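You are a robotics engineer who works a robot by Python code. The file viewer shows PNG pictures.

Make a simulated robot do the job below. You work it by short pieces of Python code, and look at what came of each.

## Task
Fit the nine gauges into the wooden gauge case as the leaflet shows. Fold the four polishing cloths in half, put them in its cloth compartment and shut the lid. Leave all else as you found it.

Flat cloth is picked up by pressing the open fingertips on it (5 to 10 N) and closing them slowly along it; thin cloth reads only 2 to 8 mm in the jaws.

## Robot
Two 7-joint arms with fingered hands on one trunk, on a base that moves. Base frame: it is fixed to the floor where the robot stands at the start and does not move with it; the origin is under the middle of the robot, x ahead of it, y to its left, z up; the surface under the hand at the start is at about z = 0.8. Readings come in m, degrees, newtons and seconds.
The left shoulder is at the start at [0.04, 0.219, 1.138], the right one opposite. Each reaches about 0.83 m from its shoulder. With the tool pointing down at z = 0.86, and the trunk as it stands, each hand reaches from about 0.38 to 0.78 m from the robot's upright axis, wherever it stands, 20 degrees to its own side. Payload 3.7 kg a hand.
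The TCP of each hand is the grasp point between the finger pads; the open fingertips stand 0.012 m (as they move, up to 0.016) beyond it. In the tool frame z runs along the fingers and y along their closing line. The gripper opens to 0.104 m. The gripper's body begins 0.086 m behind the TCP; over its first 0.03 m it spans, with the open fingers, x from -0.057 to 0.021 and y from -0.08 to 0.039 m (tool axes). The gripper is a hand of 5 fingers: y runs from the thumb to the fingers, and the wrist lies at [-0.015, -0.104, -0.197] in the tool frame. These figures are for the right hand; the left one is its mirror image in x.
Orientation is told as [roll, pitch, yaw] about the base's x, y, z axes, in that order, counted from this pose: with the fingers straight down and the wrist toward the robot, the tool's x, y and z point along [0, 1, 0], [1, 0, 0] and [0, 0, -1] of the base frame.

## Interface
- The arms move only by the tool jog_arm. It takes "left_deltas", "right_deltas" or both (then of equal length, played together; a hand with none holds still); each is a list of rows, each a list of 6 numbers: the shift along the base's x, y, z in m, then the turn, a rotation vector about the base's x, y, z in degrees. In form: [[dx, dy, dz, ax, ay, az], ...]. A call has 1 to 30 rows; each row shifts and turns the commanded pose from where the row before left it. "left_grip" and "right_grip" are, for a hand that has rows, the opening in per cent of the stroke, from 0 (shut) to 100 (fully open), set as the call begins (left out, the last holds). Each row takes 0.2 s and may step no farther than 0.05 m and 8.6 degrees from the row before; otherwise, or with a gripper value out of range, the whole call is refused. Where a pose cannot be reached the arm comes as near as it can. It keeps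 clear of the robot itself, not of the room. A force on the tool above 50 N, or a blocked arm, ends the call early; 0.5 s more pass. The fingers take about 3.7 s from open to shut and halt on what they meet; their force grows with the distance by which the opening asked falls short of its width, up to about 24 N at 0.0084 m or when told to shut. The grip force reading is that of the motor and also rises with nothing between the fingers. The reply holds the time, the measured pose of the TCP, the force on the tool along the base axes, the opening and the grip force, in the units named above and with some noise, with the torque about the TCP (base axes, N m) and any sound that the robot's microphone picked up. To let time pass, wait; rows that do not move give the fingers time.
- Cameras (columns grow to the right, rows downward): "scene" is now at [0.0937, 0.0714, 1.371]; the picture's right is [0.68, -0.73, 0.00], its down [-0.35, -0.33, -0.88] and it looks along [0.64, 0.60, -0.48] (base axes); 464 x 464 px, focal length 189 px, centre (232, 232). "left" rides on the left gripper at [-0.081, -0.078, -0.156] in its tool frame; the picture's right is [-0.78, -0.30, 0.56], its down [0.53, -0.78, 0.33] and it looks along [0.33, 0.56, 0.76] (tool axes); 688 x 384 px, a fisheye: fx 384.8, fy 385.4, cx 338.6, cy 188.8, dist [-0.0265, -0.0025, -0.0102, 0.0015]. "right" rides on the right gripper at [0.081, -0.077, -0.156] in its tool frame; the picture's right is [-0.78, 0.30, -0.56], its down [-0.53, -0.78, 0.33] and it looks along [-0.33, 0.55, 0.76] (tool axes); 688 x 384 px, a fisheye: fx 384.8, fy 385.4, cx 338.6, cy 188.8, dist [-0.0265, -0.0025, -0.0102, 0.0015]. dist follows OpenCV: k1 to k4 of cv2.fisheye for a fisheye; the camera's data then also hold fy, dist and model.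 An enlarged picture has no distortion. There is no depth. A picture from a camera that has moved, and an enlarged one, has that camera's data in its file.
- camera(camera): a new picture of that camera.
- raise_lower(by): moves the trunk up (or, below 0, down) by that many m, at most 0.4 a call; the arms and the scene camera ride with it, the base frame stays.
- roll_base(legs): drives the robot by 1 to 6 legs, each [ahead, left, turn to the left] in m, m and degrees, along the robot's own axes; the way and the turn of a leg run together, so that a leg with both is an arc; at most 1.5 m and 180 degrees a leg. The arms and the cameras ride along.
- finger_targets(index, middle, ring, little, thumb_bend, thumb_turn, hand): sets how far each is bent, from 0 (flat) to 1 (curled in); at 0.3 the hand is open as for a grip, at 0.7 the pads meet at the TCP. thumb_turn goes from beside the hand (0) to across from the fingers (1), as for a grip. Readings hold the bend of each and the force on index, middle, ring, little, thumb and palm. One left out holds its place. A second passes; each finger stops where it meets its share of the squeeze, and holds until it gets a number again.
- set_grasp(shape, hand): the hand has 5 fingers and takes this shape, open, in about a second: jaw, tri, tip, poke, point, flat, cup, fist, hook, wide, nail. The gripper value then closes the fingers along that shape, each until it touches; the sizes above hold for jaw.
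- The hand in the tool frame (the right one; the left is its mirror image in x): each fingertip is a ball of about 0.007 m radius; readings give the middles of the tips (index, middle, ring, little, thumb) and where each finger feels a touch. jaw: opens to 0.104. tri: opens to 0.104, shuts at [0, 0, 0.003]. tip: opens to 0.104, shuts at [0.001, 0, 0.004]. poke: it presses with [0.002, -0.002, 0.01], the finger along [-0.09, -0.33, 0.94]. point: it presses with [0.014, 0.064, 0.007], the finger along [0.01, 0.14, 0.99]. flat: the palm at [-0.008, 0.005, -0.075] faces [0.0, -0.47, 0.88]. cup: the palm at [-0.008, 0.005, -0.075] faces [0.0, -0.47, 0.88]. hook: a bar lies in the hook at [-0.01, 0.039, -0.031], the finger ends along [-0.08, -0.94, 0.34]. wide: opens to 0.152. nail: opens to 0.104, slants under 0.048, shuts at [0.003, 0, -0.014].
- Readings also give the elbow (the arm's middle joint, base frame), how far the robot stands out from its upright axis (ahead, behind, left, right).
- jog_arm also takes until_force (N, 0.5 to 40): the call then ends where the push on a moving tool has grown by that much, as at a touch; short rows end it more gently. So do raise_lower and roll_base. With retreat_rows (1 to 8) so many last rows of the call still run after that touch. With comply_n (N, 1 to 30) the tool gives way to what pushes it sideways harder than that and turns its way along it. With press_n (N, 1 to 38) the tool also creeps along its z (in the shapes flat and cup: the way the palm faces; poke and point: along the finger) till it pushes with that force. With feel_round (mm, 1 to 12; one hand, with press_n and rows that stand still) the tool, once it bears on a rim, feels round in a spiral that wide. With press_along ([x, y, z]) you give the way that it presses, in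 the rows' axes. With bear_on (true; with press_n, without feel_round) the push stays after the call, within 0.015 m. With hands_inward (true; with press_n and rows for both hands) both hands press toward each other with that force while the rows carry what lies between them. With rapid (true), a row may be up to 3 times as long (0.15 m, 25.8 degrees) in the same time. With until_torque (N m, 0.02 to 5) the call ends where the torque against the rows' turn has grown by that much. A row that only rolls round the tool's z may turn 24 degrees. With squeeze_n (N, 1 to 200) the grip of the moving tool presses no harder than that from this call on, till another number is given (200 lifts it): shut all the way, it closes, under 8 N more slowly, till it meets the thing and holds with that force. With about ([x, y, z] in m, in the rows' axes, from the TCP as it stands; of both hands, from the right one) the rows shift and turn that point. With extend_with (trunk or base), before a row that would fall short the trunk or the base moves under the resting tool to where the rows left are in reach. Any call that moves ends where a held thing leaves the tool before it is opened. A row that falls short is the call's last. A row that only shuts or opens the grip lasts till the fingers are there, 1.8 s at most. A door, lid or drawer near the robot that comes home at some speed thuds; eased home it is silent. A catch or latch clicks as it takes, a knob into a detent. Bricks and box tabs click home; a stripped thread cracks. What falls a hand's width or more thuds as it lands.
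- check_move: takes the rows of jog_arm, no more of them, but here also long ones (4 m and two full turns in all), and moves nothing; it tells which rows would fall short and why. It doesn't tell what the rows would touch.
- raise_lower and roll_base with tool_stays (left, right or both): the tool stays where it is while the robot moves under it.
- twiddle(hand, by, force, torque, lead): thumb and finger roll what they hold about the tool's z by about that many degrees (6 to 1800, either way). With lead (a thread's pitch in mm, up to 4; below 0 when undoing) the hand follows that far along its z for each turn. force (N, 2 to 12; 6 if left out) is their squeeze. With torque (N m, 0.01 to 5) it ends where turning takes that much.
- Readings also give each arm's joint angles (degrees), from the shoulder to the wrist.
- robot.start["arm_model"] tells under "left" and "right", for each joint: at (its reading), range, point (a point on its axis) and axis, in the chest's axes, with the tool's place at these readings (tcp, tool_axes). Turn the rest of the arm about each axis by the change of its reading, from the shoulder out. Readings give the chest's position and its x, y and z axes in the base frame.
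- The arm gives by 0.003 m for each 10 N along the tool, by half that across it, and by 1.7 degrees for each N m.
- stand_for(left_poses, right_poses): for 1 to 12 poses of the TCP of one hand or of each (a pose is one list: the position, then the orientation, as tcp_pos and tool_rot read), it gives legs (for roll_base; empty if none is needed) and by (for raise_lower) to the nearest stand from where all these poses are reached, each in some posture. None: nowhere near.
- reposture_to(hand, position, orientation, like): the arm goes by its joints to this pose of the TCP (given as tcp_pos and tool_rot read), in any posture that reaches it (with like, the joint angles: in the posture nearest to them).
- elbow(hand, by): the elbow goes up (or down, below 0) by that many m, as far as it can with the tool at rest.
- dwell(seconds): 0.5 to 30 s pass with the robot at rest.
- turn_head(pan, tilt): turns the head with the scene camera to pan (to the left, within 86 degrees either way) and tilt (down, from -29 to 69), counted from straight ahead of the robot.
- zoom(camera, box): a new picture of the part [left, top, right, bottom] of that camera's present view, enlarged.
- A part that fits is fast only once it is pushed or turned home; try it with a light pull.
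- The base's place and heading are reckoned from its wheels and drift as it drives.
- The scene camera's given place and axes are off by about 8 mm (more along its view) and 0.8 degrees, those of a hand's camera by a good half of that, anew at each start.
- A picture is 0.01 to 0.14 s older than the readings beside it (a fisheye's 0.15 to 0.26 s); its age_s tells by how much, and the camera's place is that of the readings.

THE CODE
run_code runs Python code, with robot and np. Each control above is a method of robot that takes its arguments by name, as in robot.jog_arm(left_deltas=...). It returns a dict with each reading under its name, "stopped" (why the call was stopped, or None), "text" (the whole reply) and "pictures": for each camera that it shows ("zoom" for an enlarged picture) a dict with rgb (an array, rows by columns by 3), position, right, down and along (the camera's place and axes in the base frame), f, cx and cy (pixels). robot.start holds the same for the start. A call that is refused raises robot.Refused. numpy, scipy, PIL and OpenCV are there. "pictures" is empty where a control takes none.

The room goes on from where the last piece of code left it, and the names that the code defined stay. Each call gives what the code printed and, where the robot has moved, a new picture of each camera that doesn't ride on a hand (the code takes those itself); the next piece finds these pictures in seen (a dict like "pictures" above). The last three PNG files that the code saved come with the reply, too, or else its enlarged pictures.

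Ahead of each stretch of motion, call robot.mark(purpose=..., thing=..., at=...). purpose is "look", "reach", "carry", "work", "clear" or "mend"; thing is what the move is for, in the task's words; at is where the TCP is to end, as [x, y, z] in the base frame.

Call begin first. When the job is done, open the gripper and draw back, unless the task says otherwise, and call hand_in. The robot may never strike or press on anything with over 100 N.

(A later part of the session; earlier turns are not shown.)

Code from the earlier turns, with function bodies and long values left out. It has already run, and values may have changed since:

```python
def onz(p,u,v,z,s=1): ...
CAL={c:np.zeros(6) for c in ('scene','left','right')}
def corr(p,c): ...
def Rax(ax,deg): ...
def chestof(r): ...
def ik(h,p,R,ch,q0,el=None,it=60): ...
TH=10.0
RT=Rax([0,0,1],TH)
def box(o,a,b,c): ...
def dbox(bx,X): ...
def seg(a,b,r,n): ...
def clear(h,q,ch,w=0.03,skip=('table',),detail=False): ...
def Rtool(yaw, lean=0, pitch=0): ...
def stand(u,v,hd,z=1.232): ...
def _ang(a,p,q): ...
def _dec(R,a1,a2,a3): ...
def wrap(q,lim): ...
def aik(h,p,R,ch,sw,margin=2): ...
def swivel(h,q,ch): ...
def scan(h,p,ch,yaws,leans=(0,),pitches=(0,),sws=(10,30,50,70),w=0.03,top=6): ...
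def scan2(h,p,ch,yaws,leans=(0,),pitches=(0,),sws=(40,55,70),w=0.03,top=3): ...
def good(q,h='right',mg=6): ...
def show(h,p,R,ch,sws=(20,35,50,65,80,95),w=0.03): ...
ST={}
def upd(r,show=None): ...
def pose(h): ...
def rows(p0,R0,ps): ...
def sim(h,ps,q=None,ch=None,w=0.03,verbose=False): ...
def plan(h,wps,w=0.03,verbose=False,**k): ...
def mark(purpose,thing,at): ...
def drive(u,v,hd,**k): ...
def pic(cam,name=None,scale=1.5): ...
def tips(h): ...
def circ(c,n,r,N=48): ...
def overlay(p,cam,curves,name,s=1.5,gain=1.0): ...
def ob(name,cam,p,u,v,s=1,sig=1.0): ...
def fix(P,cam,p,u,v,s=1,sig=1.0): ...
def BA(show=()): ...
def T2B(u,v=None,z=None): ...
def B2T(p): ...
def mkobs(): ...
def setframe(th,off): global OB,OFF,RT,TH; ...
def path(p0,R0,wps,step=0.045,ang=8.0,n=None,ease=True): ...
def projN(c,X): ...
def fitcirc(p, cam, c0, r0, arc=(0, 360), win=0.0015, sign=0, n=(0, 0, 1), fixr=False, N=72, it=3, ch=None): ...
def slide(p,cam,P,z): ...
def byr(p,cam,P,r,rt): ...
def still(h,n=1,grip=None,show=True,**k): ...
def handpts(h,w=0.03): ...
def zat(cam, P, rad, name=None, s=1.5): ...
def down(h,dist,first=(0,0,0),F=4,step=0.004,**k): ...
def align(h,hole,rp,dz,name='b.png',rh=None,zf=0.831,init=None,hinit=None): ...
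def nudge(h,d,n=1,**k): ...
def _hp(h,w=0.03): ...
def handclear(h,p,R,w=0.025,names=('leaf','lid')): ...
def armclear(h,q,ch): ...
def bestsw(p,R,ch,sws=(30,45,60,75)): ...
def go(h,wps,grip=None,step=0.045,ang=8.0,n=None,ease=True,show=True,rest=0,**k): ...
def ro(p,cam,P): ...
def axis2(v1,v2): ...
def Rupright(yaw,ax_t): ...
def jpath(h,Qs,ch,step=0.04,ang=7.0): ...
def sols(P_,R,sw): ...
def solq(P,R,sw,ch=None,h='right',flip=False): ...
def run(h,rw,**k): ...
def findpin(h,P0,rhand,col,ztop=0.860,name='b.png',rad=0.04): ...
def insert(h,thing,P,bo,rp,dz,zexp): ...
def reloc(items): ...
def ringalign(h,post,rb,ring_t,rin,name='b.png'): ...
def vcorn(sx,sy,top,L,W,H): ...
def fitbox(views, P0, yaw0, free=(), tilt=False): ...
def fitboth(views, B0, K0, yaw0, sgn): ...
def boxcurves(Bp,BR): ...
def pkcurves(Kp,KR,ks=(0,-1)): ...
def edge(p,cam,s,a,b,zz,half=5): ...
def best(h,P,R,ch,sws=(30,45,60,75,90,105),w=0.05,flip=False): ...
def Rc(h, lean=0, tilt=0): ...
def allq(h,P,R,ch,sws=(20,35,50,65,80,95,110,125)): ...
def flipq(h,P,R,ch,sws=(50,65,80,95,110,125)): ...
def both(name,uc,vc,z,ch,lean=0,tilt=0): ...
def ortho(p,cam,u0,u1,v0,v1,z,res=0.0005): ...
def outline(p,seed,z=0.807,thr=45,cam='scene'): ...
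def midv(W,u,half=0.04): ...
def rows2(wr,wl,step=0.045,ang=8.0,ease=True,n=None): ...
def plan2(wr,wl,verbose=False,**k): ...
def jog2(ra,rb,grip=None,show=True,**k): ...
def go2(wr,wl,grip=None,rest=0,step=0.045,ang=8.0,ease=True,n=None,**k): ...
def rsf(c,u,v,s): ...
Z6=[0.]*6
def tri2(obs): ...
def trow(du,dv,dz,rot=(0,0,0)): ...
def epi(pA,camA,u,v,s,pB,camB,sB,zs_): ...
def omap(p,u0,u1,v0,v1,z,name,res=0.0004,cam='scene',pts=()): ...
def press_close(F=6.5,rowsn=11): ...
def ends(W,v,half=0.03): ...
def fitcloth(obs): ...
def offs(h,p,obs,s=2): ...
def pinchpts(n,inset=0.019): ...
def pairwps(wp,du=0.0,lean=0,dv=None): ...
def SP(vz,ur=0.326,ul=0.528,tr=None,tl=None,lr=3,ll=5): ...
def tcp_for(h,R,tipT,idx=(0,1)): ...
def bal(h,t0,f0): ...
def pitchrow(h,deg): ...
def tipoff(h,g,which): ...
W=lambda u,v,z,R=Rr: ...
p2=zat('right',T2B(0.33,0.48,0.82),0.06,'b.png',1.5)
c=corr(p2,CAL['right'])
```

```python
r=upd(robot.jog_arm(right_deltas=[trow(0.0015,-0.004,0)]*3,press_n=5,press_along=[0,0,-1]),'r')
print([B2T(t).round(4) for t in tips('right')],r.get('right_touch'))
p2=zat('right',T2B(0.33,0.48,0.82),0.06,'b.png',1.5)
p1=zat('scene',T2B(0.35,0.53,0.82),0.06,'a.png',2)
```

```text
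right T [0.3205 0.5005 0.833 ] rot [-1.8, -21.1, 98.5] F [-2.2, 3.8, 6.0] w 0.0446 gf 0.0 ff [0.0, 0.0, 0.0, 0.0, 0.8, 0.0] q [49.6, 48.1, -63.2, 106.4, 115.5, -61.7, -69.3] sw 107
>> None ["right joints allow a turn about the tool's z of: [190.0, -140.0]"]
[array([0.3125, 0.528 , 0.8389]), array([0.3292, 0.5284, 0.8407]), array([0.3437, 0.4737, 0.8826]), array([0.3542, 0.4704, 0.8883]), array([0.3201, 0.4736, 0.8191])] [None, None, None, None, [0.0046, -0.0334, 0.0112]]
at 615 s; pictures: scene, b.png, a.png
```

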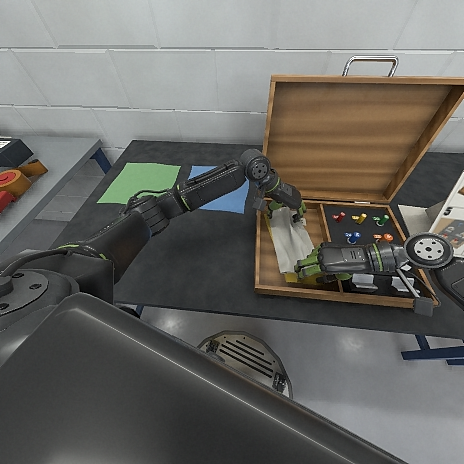

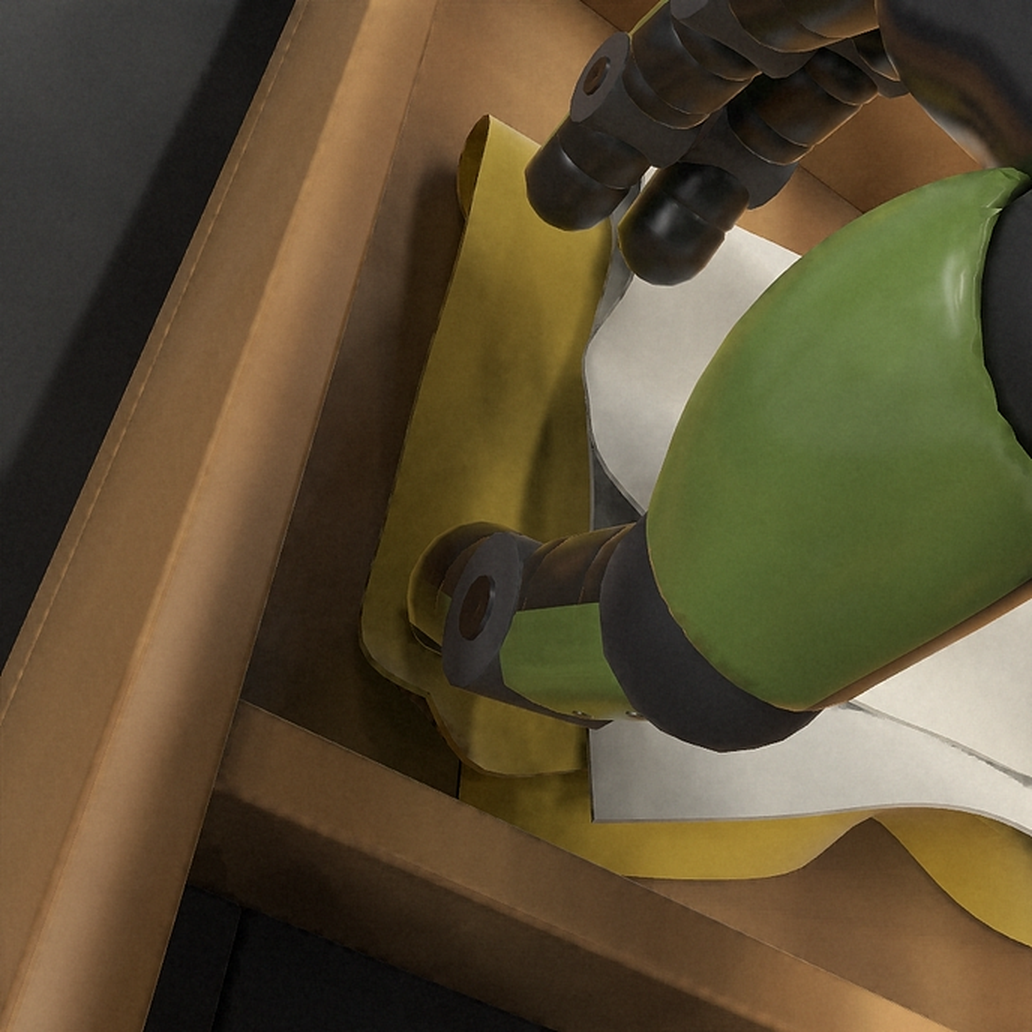

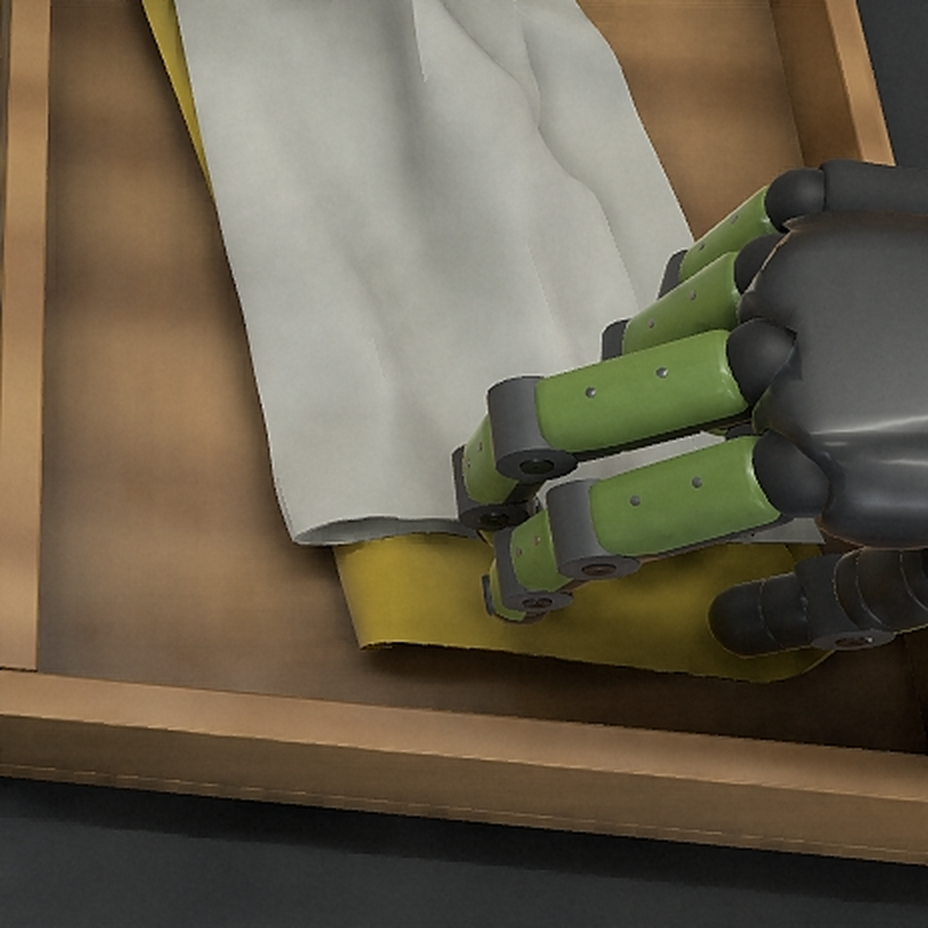

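```python
pr,Rr_=pose('right');pl,Rl_=pose('left')
tr=T2B(0.33,0.50,0.93);tl=T2B(0.50,0.575,0.93)
mark('clear','white polishing cloth',tr)
r=go2([(pr+[0,0,0.03],Rr_),(tr,Rc('right',2,12))],[(pl+[0,0,0.035],Rl_),(tl,Rc('left',6,0))],step=0.025)
p1=zat('scene',T2B(0.44,0.54,0.82),0.19,'a.png',2)
p2=zat('right',T2B(0.36,0.49,0.82),0.09,'b.png',1.5)
p3=zat('left',T2B(0.48,0.53,0.82),0.12,'c.png',1.5)
```

```text
right T [0.3303 0.4986 0.9273] rot [-2.3, -12.0, 98.5] F [-0.5, 0.1, 0.2] w 0.0442 gf 0.1 ff [0.0, 0.0, 0.0, 0.0, 0.0, 0.1] q [65.8, 46.6, -62.6, 112.2, 112.7, -69.3, -50.1] sw 109
left T [0.4999 0.5758 0.9268] rot [6.1, -0.1, -81.5] F [0.2, 0.2, 1.4] w 0.0799 gf 0.0 ff [0.1, 0.0, 0.0, 0.0, 0.0, 0.0] q [62.6, 29.6, -49.6, 98.7, 73.5, -80.1, -18.4] sw 124
>> None ["left joints allow a turn about the tool's z of: [150.0, -180.0]", "right joints allow a turn about the tool's z of: [180.0, -150.0]"]
at 617 s; pictures: scene, a.png, b.png, c.png
```

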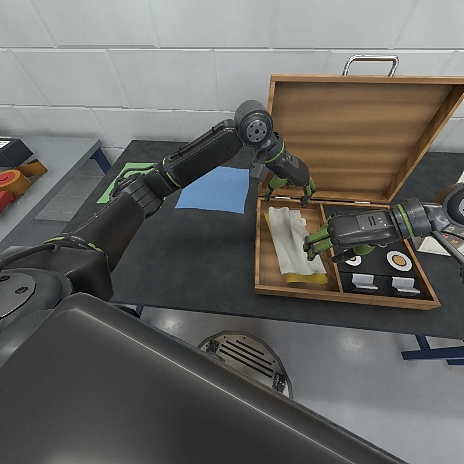

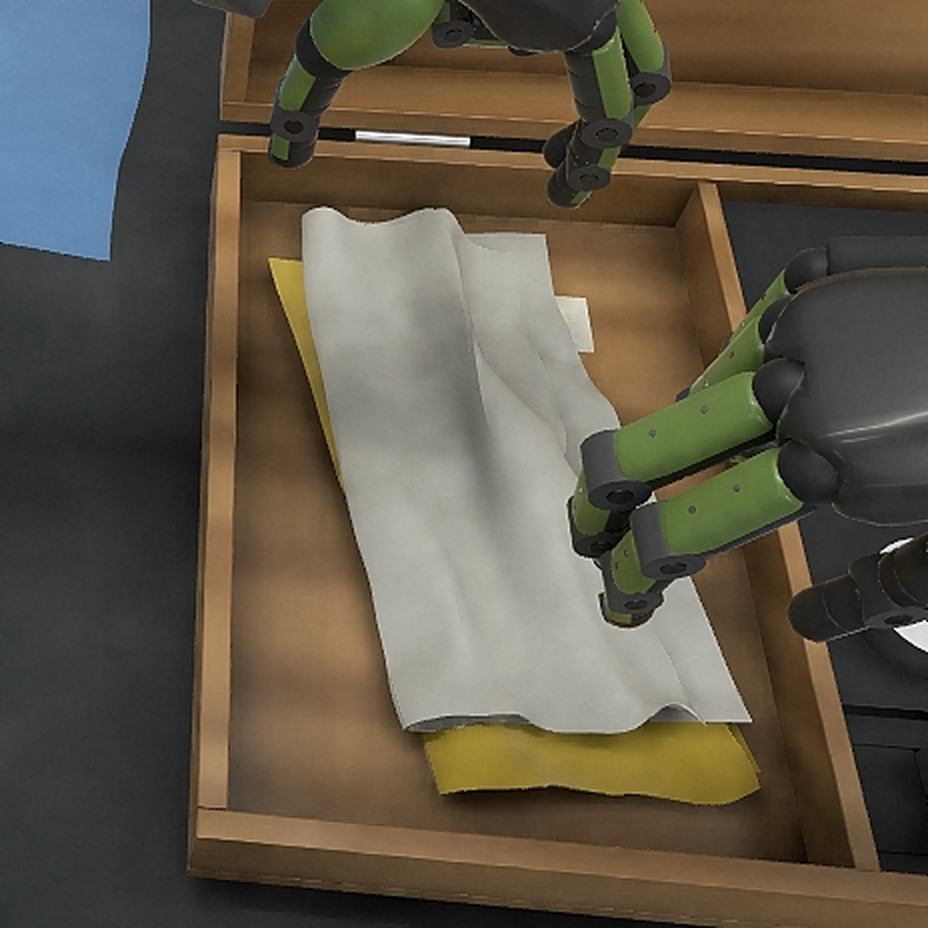

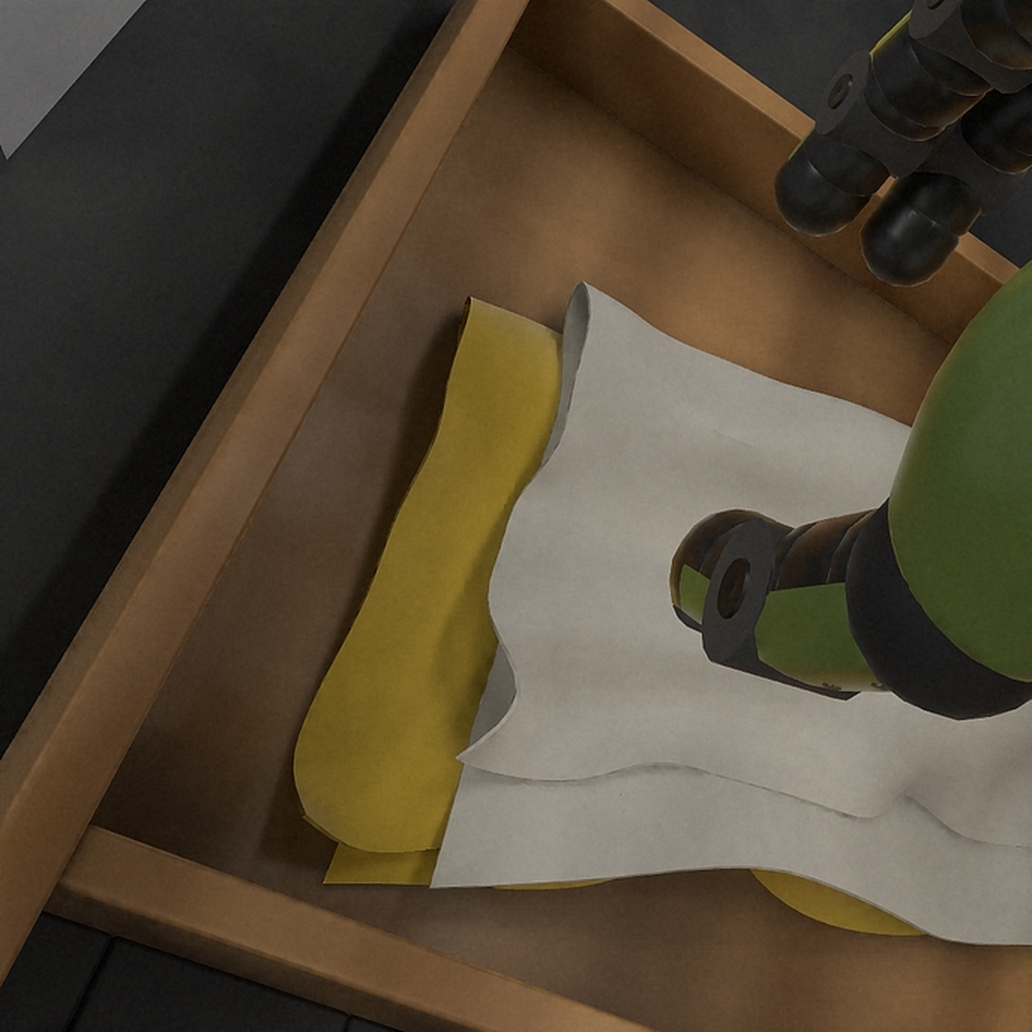

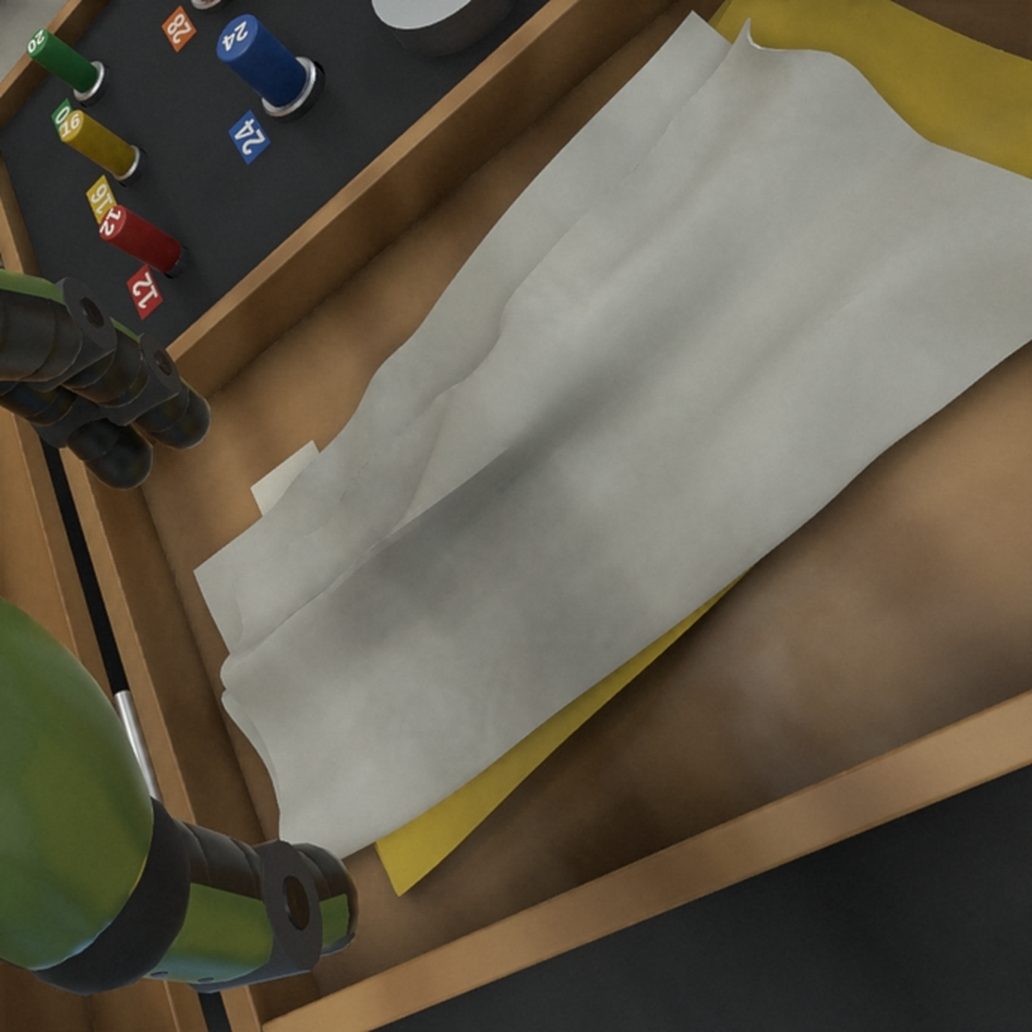

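```python
c=corr(p2,CAL['right'])
for n,x,y in [('Y top',303,815),('Y low',323,882),('W top',458,757),('W low',431,887),('Y fold',470,297),('W fold',585,283)]: print(n,B2T(onz(c,x,y,0.814,1.5)))
c=corr(p3,CAL['left'])
for n,x,y in [('W top far',238,597),('W low far',195,570),('W top near',750,17),('W low near',693,11),('Y fold far',400,895)]: print(n,B2T(onz(c,x,y,0.810,1.5)))
p4=zat('left',T2B(0.555,0.53,0.815),0.04,'c.png',1.3)
omap(p1,0.27,0.61,0.42,0.66,0.816,'a.png')
```

```text
Y top [0.3217 0.452  0.814 ]
Y low [0.3295 0.4439 0.814 ]
W top [0.344  0.4705 0.814 ]
W low [0.3478 0.4492 0.814 ]
Y fold [0.3087 0.5592 0.814 ]
W fold [0.3319 0.5795 0.814 ]
W top far [0.5593 0.5232 0.81  ]
W low far [0.5726 0.5046 0.81  ]
W top near [0.3331 0.4606 0.81  ]
W low near [0.3409 0.4459 0.81  ]
Y fold far [0.5432 0.6261 0.81  ]
at 617 s; pictures: c.png, a.png
```

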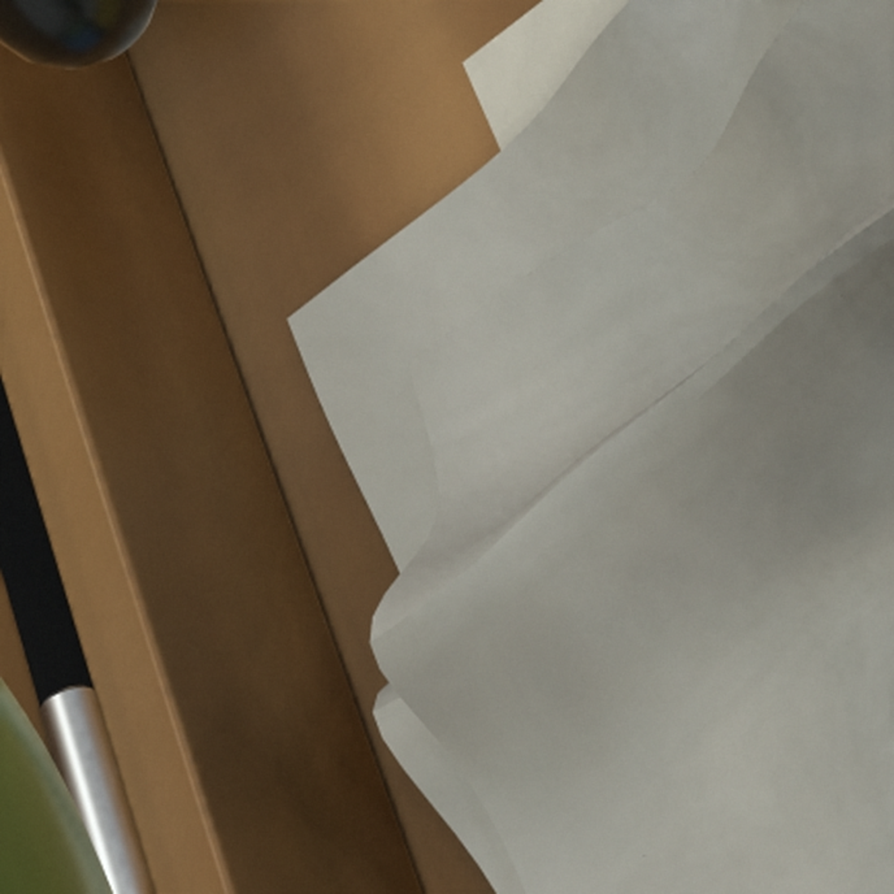

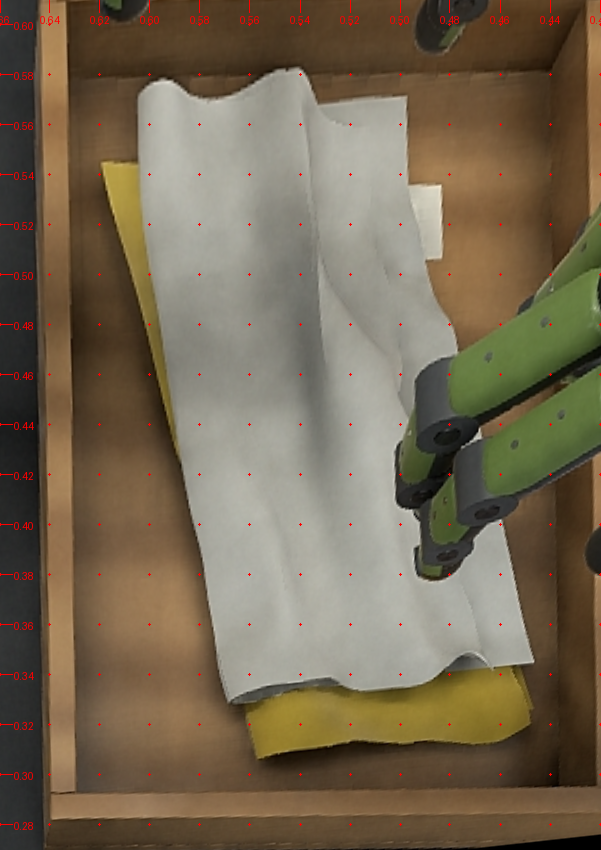

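```python
def Rp(yaw,lean=0,tilt=0,base=0):
    # side-by-side pinch frame: base = heading of the pair; lean>0: tops toward the pair's right; tilt>0: tops forward
    f=Rax([0,0,1],TH+base)
    return Rax(f@[0,1,0],tilt)@Rax(f@[1,0,0],lean)@Rtool(base+yaw)
ch=stand(0.05,1.0,8,1.15)
print('pick R');[print(a) for a in allq('right',T2B(0.678,1.0,0.812),Rp(12),ch)]
print('pick L');[print(a) for a in allq('left',T2B(0.682,1.208,0.812),Rp(-10),ch)]
for st in [(0.05,1.0,-55),(0.05,0.9,-50)]:
  ch=stand(*st,1.15)
  for v,z,t in [(0.70,0.95,0),(0.50,0.865,18)]:
    print(st,v,'R');[print('  ',a) for a in allq('right',T2B(0.33,v,z),Rp(12,3,t,-90),ch,(50,80,110))]
    print(st,v,'L');[print('  ',a) for a in allq('left',T2B(0.542,v,z),Rp(-10,5,t,-90),ch,(50,80,110))]
print(ST['right_joint angles'],ST['left_joint angles'])
print(Rp(0,5,18,-90)[:,2]@RT)
```

```text
pick R
(13, 50, [98, 13, -134, 74, -115, 35, -98])
(13, 50, [98, 13, -134, 74, 65, -35, 82])
(27, 65, [91, 18, -120, 74, -122, 44, -105])
(27, 65, [91, 18, -120, 74, 58, -44, 75])
(36, 80, [82, 22, -105, 74, -128, 51, -112])
(42, 80, [82, 22, -105, 74, 52, -51, 68])
(28, 95, [73, 23, -89, 74, -136, 58, -120])
(46, 95, [73, 23, -89, 74, 44, -58, 60])
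(20, 110, [64, 21, -73, 74, -144, 64, -128])
(44, 110, [64, 21, -73, 74, 36, -64, 52])
(12, 125, [55, 18, -58, 74, -152, 69, -137])
(41, 125, [55, 18, -58, 74, 28, -69, 43])
pick L
(14, 50, [95, 17, -133, 63, -90, 23, -140])
(14, 50, [95, 17, -133, 63, 90, -23, 40])
(29, 65, [89, 21, -118, 63, -101, 31, -142])
(29, 65, [89, 21, -118, 63, 79, -31, 38])
(26, 80, [81, 24, -102, 63, -111, 39, -146])
(45, 80, [81, 24, -102, 63, 69, -39, 34])
(21, 95, [73, 24, -86, 63, -120, 46, -151])
(47, 95, [73, 24, -86, 63, 60, -46, 29])
(15, 110, [65, 23, -70, 63, -128, 53, -157])
(46, 110, [65, 23, -70, 63, 52, -53, 23])
(8, 125, [58, 19, -54, 63, -137, 59, -164])
(42, 125, [58, 19, -54, 63, 43, -59, 16])
(0.05, 1.0, -55) 0.7 R
   (18, 50, [119, -5, -116, 107, -99, 79, -44])
   (18, 50, [119, -5, -116, 107, 81, -79, 136])
   (12, 80, [97, 1, -97, 107, -116, 103, -52])
   (12, 80, [97, 1, -97, 107, 64, -103, 128])
(0.05, 1.0, -55) 0.7 L
   (11, 50, [-50, 136, 30, 100, -56, 23, 161])
   (11, 50, [-50, 136, 30, 100, 124, -23, -19])
   (39, 80, [103, 58, -108, 100, 94, -46, -5])
   (44, 110, [64, 54, -55, 100, 77, -69, -7])
(0.05, 1.0, -55) 0.5 R
   (16, 50, [106, 11, -131, 77, -86, 50, -88])
   (16, 50, [106, 11, -131, 77, 94, -50, 92])
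   (42, 80, [90, 19, -103, 77, -108, 70, -91])
   (42, 80, [90, 19, -103, 77, 72, -69, 89])
   (28, 110, [71, 18, -72, 77, -129, 87, -100])
   (29, 110, [71, 18, -72, 77, 51, -86, 80])
(0.05, 1.0, -55) 0.5 L
(0.05, 0.9, -50) 0.7 R
   (8, 50, [121, -15, -110, 110, -92, 86, -31])
   (8, 50, [121, -15, -110, 110, 88, -86, 149])
   (4, 80, [97, -9, -96, 110, -109, 111, -35])
   (4, 80, [97, -9, -96, 110, 71, -111, 145])
(0.05, 0.9, -50) 0.7 L
   (16, 50, [-39, 131, 20, 111, -53, 21, 152])
   (16, 50, [-39, 131, 20, 111, 127, -21, -28])
   (3, 80, [110, 67, -115, 111, -84, 45, 169])
   (32, 80, [110, 67, -115, 111, 96, -45, -11])
   (3, 110, [53, 63, -44, 111, -99, 70, 169])
   (33, 110, [53, 63, -44, 111, 81, -70, -11])
(0.05, 0.9, -50) 0.5 R
   (16, 50, [111, 13, -131, 98, -96, 54, -62])
   (16, 50, [111, 13, -131, 98, 84, -54, 118])
   (38, 80, [91, 23, -104, 98, -113, 77, -69])
   (39, 80, [91, 23, -104, 98, 67, -76, 111])
   (19, 110, [67, 22, -74, 98, -131, 96, -81])
   (19, 110, [67, 22, -74, 98, 49, -96, 99])
(0.05, 0.9, -50) 0.5 L
   (16, 50, [98, 11, -131, 48, -47, 51, 151])
   (16, 50, [98, 11, -131, 48, 133, -51, -29])
   (14, 80, [88, 16, -101, 48, -78, 62, 158])
   (39, 80, [88, 16, -101, 48, 102, -62, -22])
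   (14, 110, [76, 15, -70, 48, -105, 75, 158])
   (38, 110, [76, 15, -70, 48, 75, -75, -22])
[65.8, 46.6, -62.6, 112.2, 112.7, -69.3, -50.1] [62.6, 29.6, -49.6, 98.7, 73.5, -80.1, -18.4]
[ 0.0872  0.3078 -0.9474]
at 617 s; pictures: none, as the robot has not moved
```

```python
Rl=Rc('left',5,20); tof=tipoff('left',42,'f')
WL=lambda u,v,z,R=Rl:(T2B(u,v,z)-R@tof,R)
mark('mend','white polishing cloth',WL(0.535,0.535,0.816)[0])
plan('left',[WL(0.530,0.522,0.86),WL(0.535,0.528,0.826),WL(0.535,0.535,0.8185)],step=0.02,ang=5)
r=go('left',[WL(0.528,0.520,0.86),WL(0.535,0.527,0.827),WL(0.535,0.536,0.8185)],grip=42,step=0.02,ang=5,rest=2)
print([B2T(t).round(4) for t in tips('left')])
p3=zat('left',T2B(0.54,0.53,0.815),0.05,'c.png',1.5)
```

```text
sim worst (np.float64(0.015), 'lid/hand', 7) err 0.0001 end q [ 67.  17. -63.  75.  66. -84. -25.] sw 119 rows 8
every row is in reach
left T [0.5339 0.5618 0.8331] rot [5.0, 20.4, -81.4] F [0.5, -0.6, 1.3] w 0.0442 gf 0.1 ff [0.0, 0.1, 0.0, 0.0, 0.1, 0.0] q [66.7, 16.5, -62.6, 74.9, 65.1, -85.2, -24.6] sw 119
>> None ["left joints allow a turn about the tool's z of: [50.0, -70.0]"]
[array([0.5263, 0.5362, 0.8189]), array([0.5435, 0.5359, 0.8198]), array([0.5536, 0.5483, 0.8891]), array([0.5655, 0.547 , 0.8968]), array([0.5338, 0.5904, 0.8401])]
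at 619 s; pictures: scene, c.png
```

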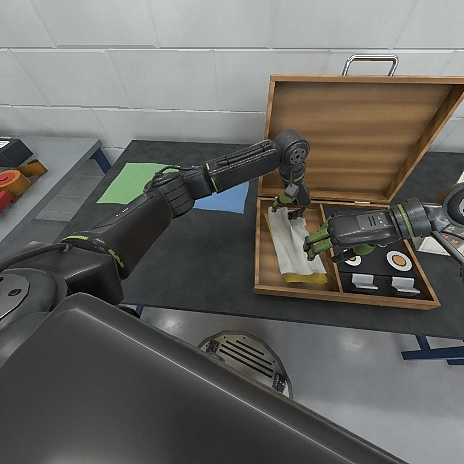

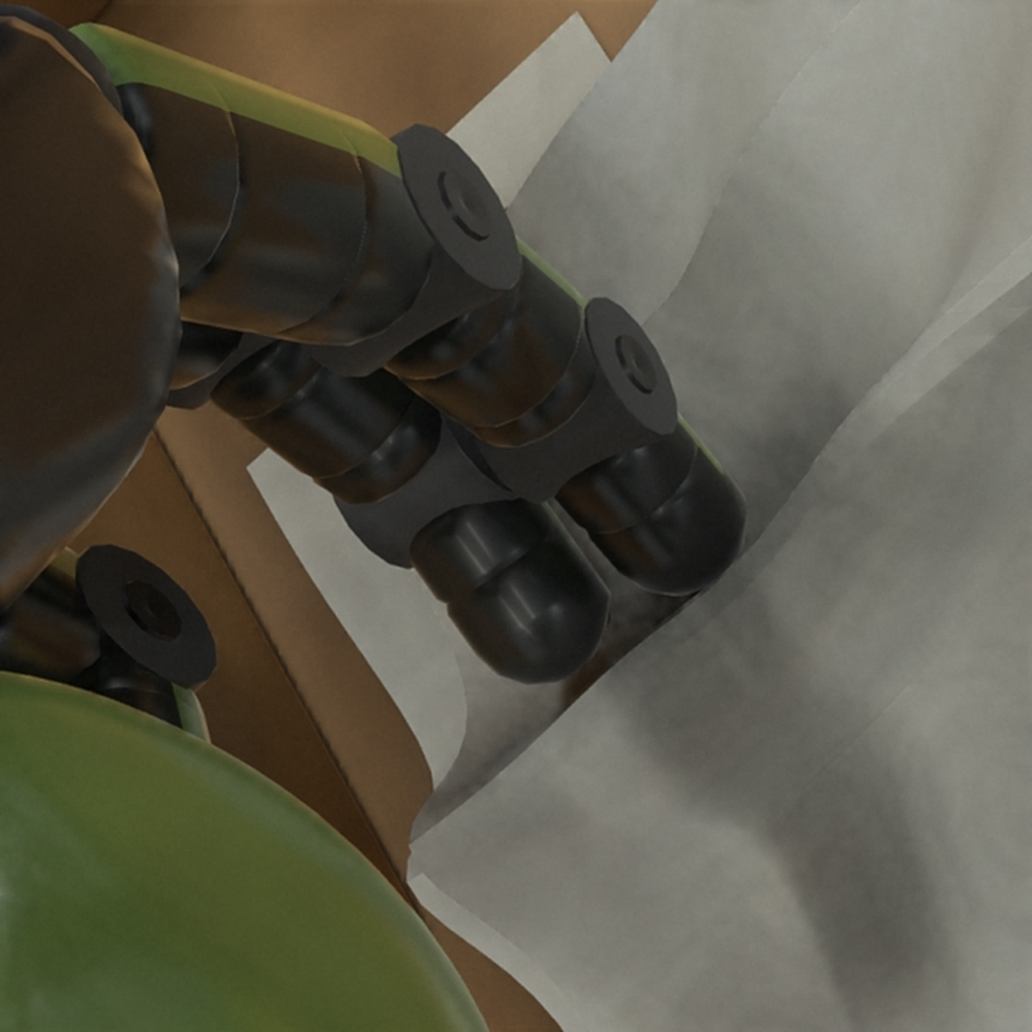

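```python
f0=ST['left_wrist_force'][2]
r=upd(robot.jog_arm(left_deltas=[trow(0,0.001,-0.003),trow(0,0,-0.0025),Z6,Z6]),'l')
for i in range(3):
    if ST['left_wrist_force'][2]-f0<1.2: r=upd(robot.jog_arm(left_deltas=[trow(0,0,-0.0007),Z6,Z6]),'l')
print([B2T(t).round(4) for t in tips('left')][:2])
r=upd(robot.jog_arm(left_deltas=[trow(0.0012,-0.004,0)]*5),'l')
print([B2T(t).round(4) for t in tips('left')][:2])
p3=zat('left',T2B(0.54,0.52,0.815),0.05,'c.png',1.5)
p1=zat('scene',T2B(0.5,0.54,0.82),0.1,'a.png',2)
```

```text
left T [0.534  0.5629 0.8284] rot [5.0, 20.4, -81.4] F [0.8, -0.2, 2.0] w 0.0442 gf 0.0 ff [0.0, 0.0, 0.0, 0.0, 0.0, 0.1] q [66.2, 16.7, -62.7, 74.9, 64.9, -84.8, -24.8] sw 119
>> None ["left joints allow a turn about the tool's z of: [50.0, -70.0]"]
left T [0.5341 0.5624 0.8282] rot [4.9, 20.2, -81.4] F [0.7, -0.6, 4.1] w 0.0429 gf 0.1 ff [0.0, 0.0, 0.0, 0.0, 0.0, 0.1] q [66.2, 16.7, -62.6, 74.8, 64.9, -84.6, -24.9] sw 119
>> None ["left joints allow a turn about the tool's z of: [50.0, -70.0]"]
[array([0.5259, 0.5378, 0.814 ]), array([0.5437, 0.5364, 0.815 ])]
left T [0.5401 0.5428 0.8278] rot [4.9, 20.3, -81.4] F [-0.1, 0.9, 4.8] w 0.0436 gf 0.0 ff [0.1, 0.1, 0.0, 0.1, 0.1, 0.0] q [67.5, 12.7, -63.0, 69.1, 64.4, -83.8, -26.3] sw 120
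>> None ["left joints allow a turn about the tool's z of: [40.0, -70.0]"]
[array([0.5319, 0.5182, 0.8136]), array([0.5496, 0.5168, 0.8146])]
at 623 s; pictures: scene, c.png, a.png
```

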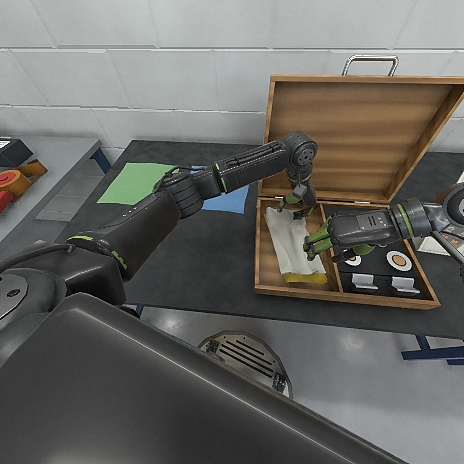

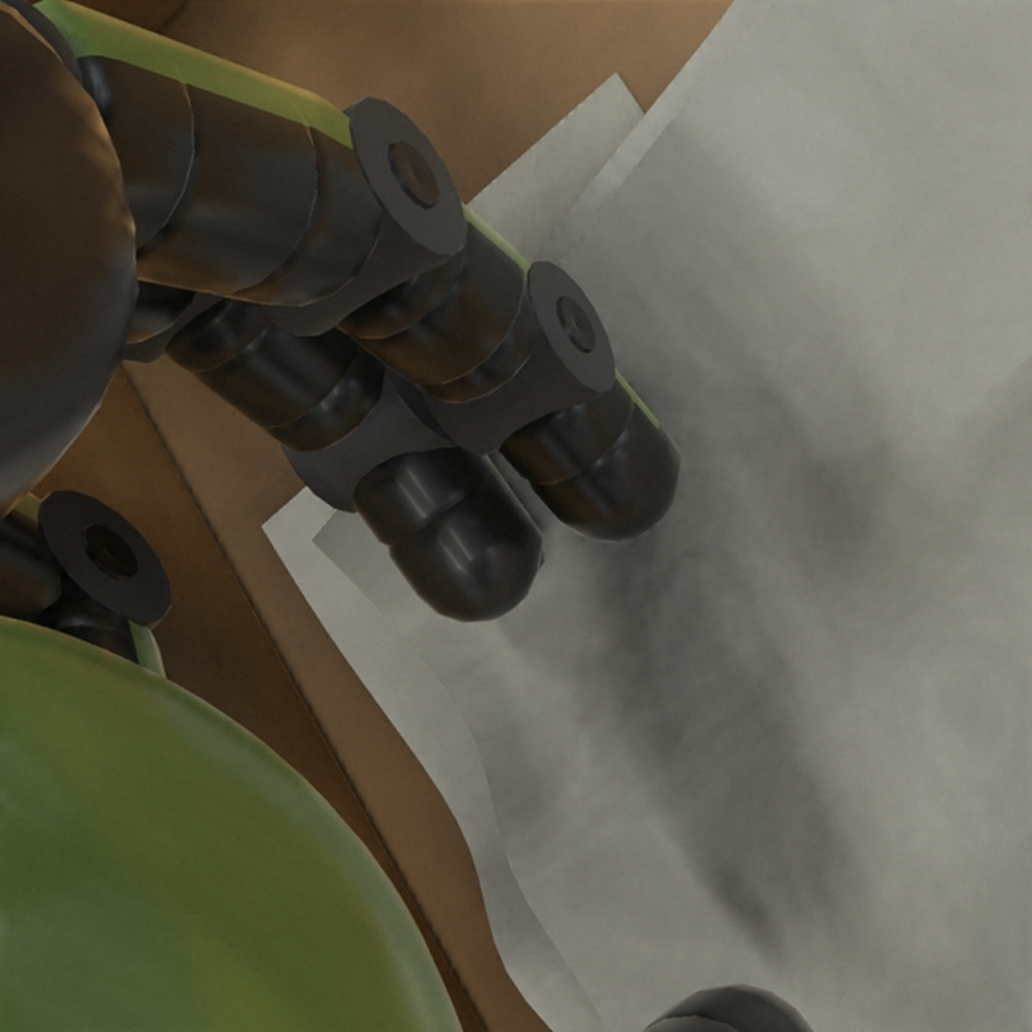

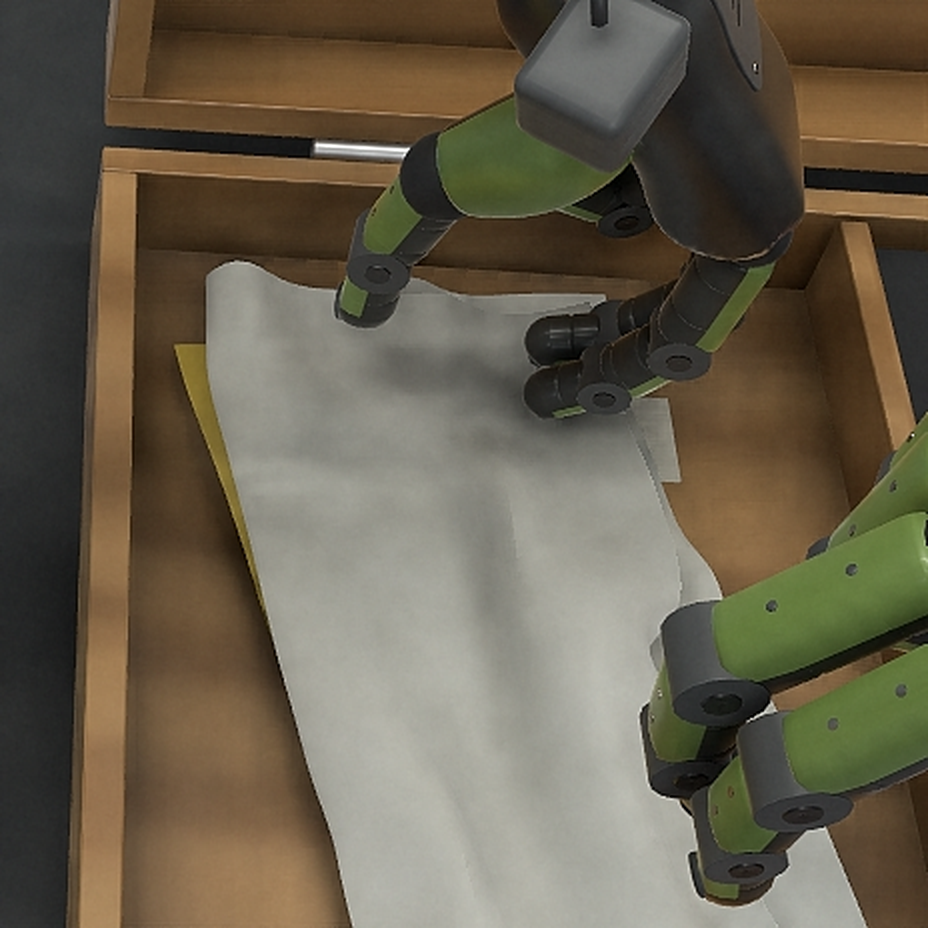

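```python
def carry(P,R,chA,chB):
    # pose given at stand chA, as it is at stand chB
    return chB[0]+chB[1]@chA[1].T@(P-chA[0]), chB[1]@chA[1].T@R
chN=chestof(ST); chN=(chN[0],Rax([0,0,1],ST['robot x, y, heading'][2]))
SG=(0.04,1.0,8); chG=stand(*SG,chN[0][2])
a=carry(T2B(0.50,1.0,0.97),Rp(11,0,0,-1.5),chG,chN); b=carry(T2B(0.505,1.21,0.97),Rp(-11,0,0,-1.5),chG,chN)
print(B2T(a[0]),B2T(b[0]))
pr,Rr_=pose('right');pl,Rl_=pose('left')
wr=[(pr+[0,0,0.02],Rr_),a]; wl=[(pl+[0,0,0.06],Rl_),b]
plan2(wr,wl,verbose=True)
def hh(ra,rb):
    Xr,r1=handpts('right',0.06);Xl,r2=handpts('left',0.06);o=[]
    for (p,R),(q,S) in zip(ra,rb):
        d=np.linalg.norm((Xr@R.T+p)[:,None]-(Xl@S.T+q)[None],axis=2)-r1[:,None]-r2[None];o.append(round(d.min(),3))
    return o
ra,rb,A_,B_=rows2(wr,wl);print(hh(A_,B_))
```

```text
[0.4189 0.4713 0.97  ] [0.5145 0.6584 0.97  ]
0 [0.3307 0.4984 0.9476] [ 68.  46. -62. 113. 114. -70. -47.] 109 0.198 table/arm 0.0
1 [0.3313 0.4982 0.9519] [ 69.  48. -62. 116. 110. -66. -38.] 108 0.208 table/arm 0.0
2 [0.3329 0.4977 0.9555] [ 70.  50. -63. 120. 105. -62. -28.] 107 0.217 table/arm 0.0
3 [0.3354 0.4969 0.9586] [ 72.  52. -64. 123.  99. -60. -17.] 106 0.225 table/arm 0.0
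4 [0.339  0.4958 0.9613] [ 73.  52. -66. 125.  93. -59.  -5.] 105 0.223 lid/hand 0.0
5 [0.3435 0.4945 0.9635] [ 75.  52. -67. 128.  86. -59.   7.] 104 0.22 lid/hand 0.0
6 [0.3489 0.4928 0.9653] [ 77.  51. -68. 129.  79. -62.  19.] 103 0.216 lid/hand 0.0
7 [0.3553 0.4908 0.9668] [ 78.  50. -69. 130.  73. -65.  30.] 103 0.213 lid/hand 0.0
8 [0.3626 0.4886 0.9679] [ 79.  48. -69. 131.  68. -70.  40.] 103 0.209 lid/hand 0.0
9 [0.3709 0.486  0.9687] [ 81.  45. -70. 130.  64. -75.  49.] 102 0.204 lid/hand 0.0
10 [0.3801 0.4832 0.9693] [ 82.  42. -71. 129.  61. -81.  57.] 102 0.194 lid/hand 0.0
11 [0.3902 0.4801 0.9697] [ 83.  39. -72. 127.  58. -86.  65.] 102 0.184 lid/hand 0.0
12 [0.4013 0.4767 0.9699] [ 84.  36. -74. 124.  57. -92.  71.] 101 0.173 lid/hand 0.0
13 [0.4132 0.4731 0.97  ] [ 85.  32. -75. 121.  56. -96.  77.] 101 0.16 lid/hand 0.0
14 [0.4189 0.4713 0.97  ] [ 86.  31. -75. 119.  55. -99.  79.] 101 0.154 lid/hand 0.0
sim worst (np.float64(0.154), 'lid/hand', 14) err 0.0 end q [ 86.  31. -75. 119.  55. -99.  79.] sw 101 rows 15
0 [0.5401 0.5428 0.8426] [ 69.  13. -62.  70.  65. -85. -26.] 120 0.011 lid/hand 0.0002
1 [0.5401 0.5428 0.8695] [ 71.  13. -61.  70.  67. -88. -25.] 120 0.015 lid/hand 0.0
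2 [0.5401 0.5429 0.8919] [ 73.  13. -60.  72.  67. -90. -23.] 120 0.018 lid/hand 0.0
3 [0.5397 0.5445 0.904 ] [ 73.  15. -59.  74.  66. -90. -18.] 121 0.018 lid/hand 0.0
4 [0.539  0.5479 0.9153] [ 73.  16. -58.  78.  66. -90. -12.] 121 0.019 lid/hand 0.0
5 [0.5378 0.5531 0.9257] [ 72.  18. -57.  81.  65. -90.  -7.] 122 0.02 lid/hand 0.0
6 [0.5363 0.56   0.9351] [ 72.  20. -56.  85.  64. -90.  -2.] 122 0.022 lid/hand 0.0
7 [0.5344 0.5685 0.9435] [ 71.  22. -54.  89.  63. -90.   4.] 122 0.024 lid/hand 0.0
8 [0.5321 0.5786 0.9508] [ 71.  24. -53.  93.  62. -91.   9.] 123 0.027 lid/hand 0.0
9 [0.5296 0.5902 0.957 ] [ 70.  27. -52.  97.  61. -91.  14.] 123 0.031 lid/hand 0.0
10 [0.5267 0.6033 0.9621] [ 69.  29. -50. 101.  60. -92.  19.] 123 0.035 lid/hand 0.0
11 [0.5235 0.6177 0.966 ] [ 67.  32. -49. 105.  58. -92.  24.] 123 0.039 lid/hand 0.0
12 [0.52   0.6334 0.9686] [ 66.  35. -47. 109.  57. -93.  29.] 123 0.044 lid/hand 0.0
13 [0.5162 0.6504 0.9699] [ 64.  38. -46. 113.  56. -93.  34.] 122 0.052 lid/hand 0.0
14 [0.5145 0.6584 0.97  ] [ 63.  40. -45. 115.  56. -93.  36.] 122 0.058 lid/hand 0.0001
sim worst (np.float64(0.011), 'lid/hand', 0) err 0.0002 end q [ 63.  40. -45. 115.  56. -93.  36.] sw 122 rows 15
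every row is in reach
left fingertips at the last pose, as now bent (base frame): [[0.443, 0.729, 0.965], [0.453, 0.744, 0.965], [0.43, 0.776, 1.024], [0.434, 0.786, 1.031], [0.397, 0.766, 0.966]]
right fingertips at the last pose, as now bent (base frame): [[0.386, 0.556, 0.966], [0.384, 0.539, 0.966], [0.347, 0.528, 1.025], [0.344, 0.517, 1.032], [0.327, 0.556, 0.967]]
[np.float64(0.05), np.float64(0.057), np.float64(0.064), np.float64(0.064), np.float64(0.067), np.float64(0.07), np.float64(0.068), np.float64(0.069), np.float64(0.072), np.float64(0.078), np.float64(0.087), np.float64(0.068), np.float64(0.044), np.float64(0.024), np.float64(0.019)]
at 623 s; pictures: scene
```

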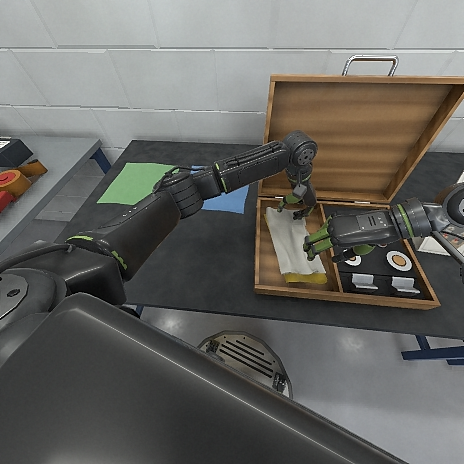

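```python
TOE=13
a=carry(T2B(0.50,0.998,0.97),Rp(TOE,0,0,-1.5),chG,chN); b=carry(T2B(0.505,1.212,0.97),Rp(-TOE,0,0,-1.5),chG,chN)
wr=[(pr+[0,0,0.02],Rr_),a]; wl=[(pl+T2B(-0.008,0,0.06)-T2B(0,0,0),Rl_),b]
mark('reach','green polishing cloth',T2B(0.677,1.0,0.815))
r=go2(wr,wl,grip=56)
r=drive(*SG)
r=upd(robot.turn_head(pan=5,tilt=48))
ps=pic('scene','a.png',2)
```

```text
right T [0.4183 0.4698 0.9699] rot [0.2, 0.5, -6.1] F [-0.9, 0.1, 0.5] w 0.0578 gf 0.1 ff [0.0, 0.0, 0.0, 0.0, 0.0, 0.1] q [84.2, 31.9, -73.4, 119.4, 55.5, -97.7, 76.9] sw 102
left T [0.5157 0.661  0.9691] rot [0.2, -0.2, -31.8] F [0.1, -0.2, 0.7] w 0.0587 gf 0.1 ff [0.1, 0.0, 0.0, 0.0, 0.0, 0.0] q [62.9, 40.5, -45.4, 114.9, 57.0, -91.5, 33.9] sw 122
>> None ["left joints allow a turn about the tool's z of: [190.0, -160.0]", "right joints allow a turn about the tool's z of: [130.0, -220.0]"]
base [0.0361 1.0047] 7.405708342488806 t 629.0
at 630 s; pictures: scene, a.png
```

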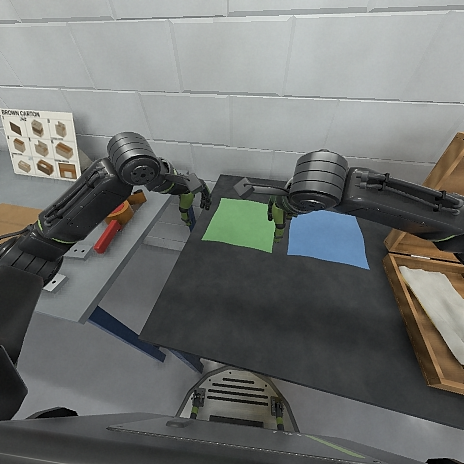

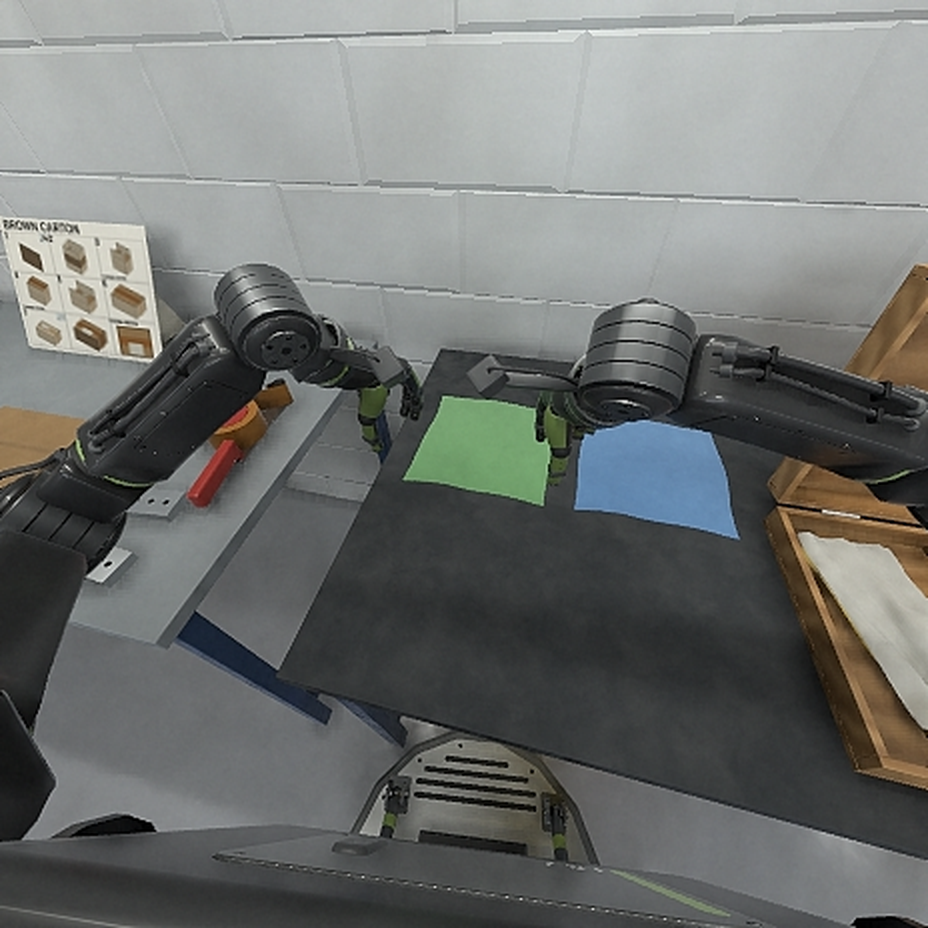

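```python
pg=zat('scene',T2B(0.683,1.10,0.805),0.19,'b.png',2)
omap(pg,0.52,0.84,0.94,1.26,0.806,'a.png')
pr_=pic('right','c.png',1.5);pl_=pic('left','d.png',1.5)
```

```text
at 630 s; pictures: a.png, c.png, d.png
```

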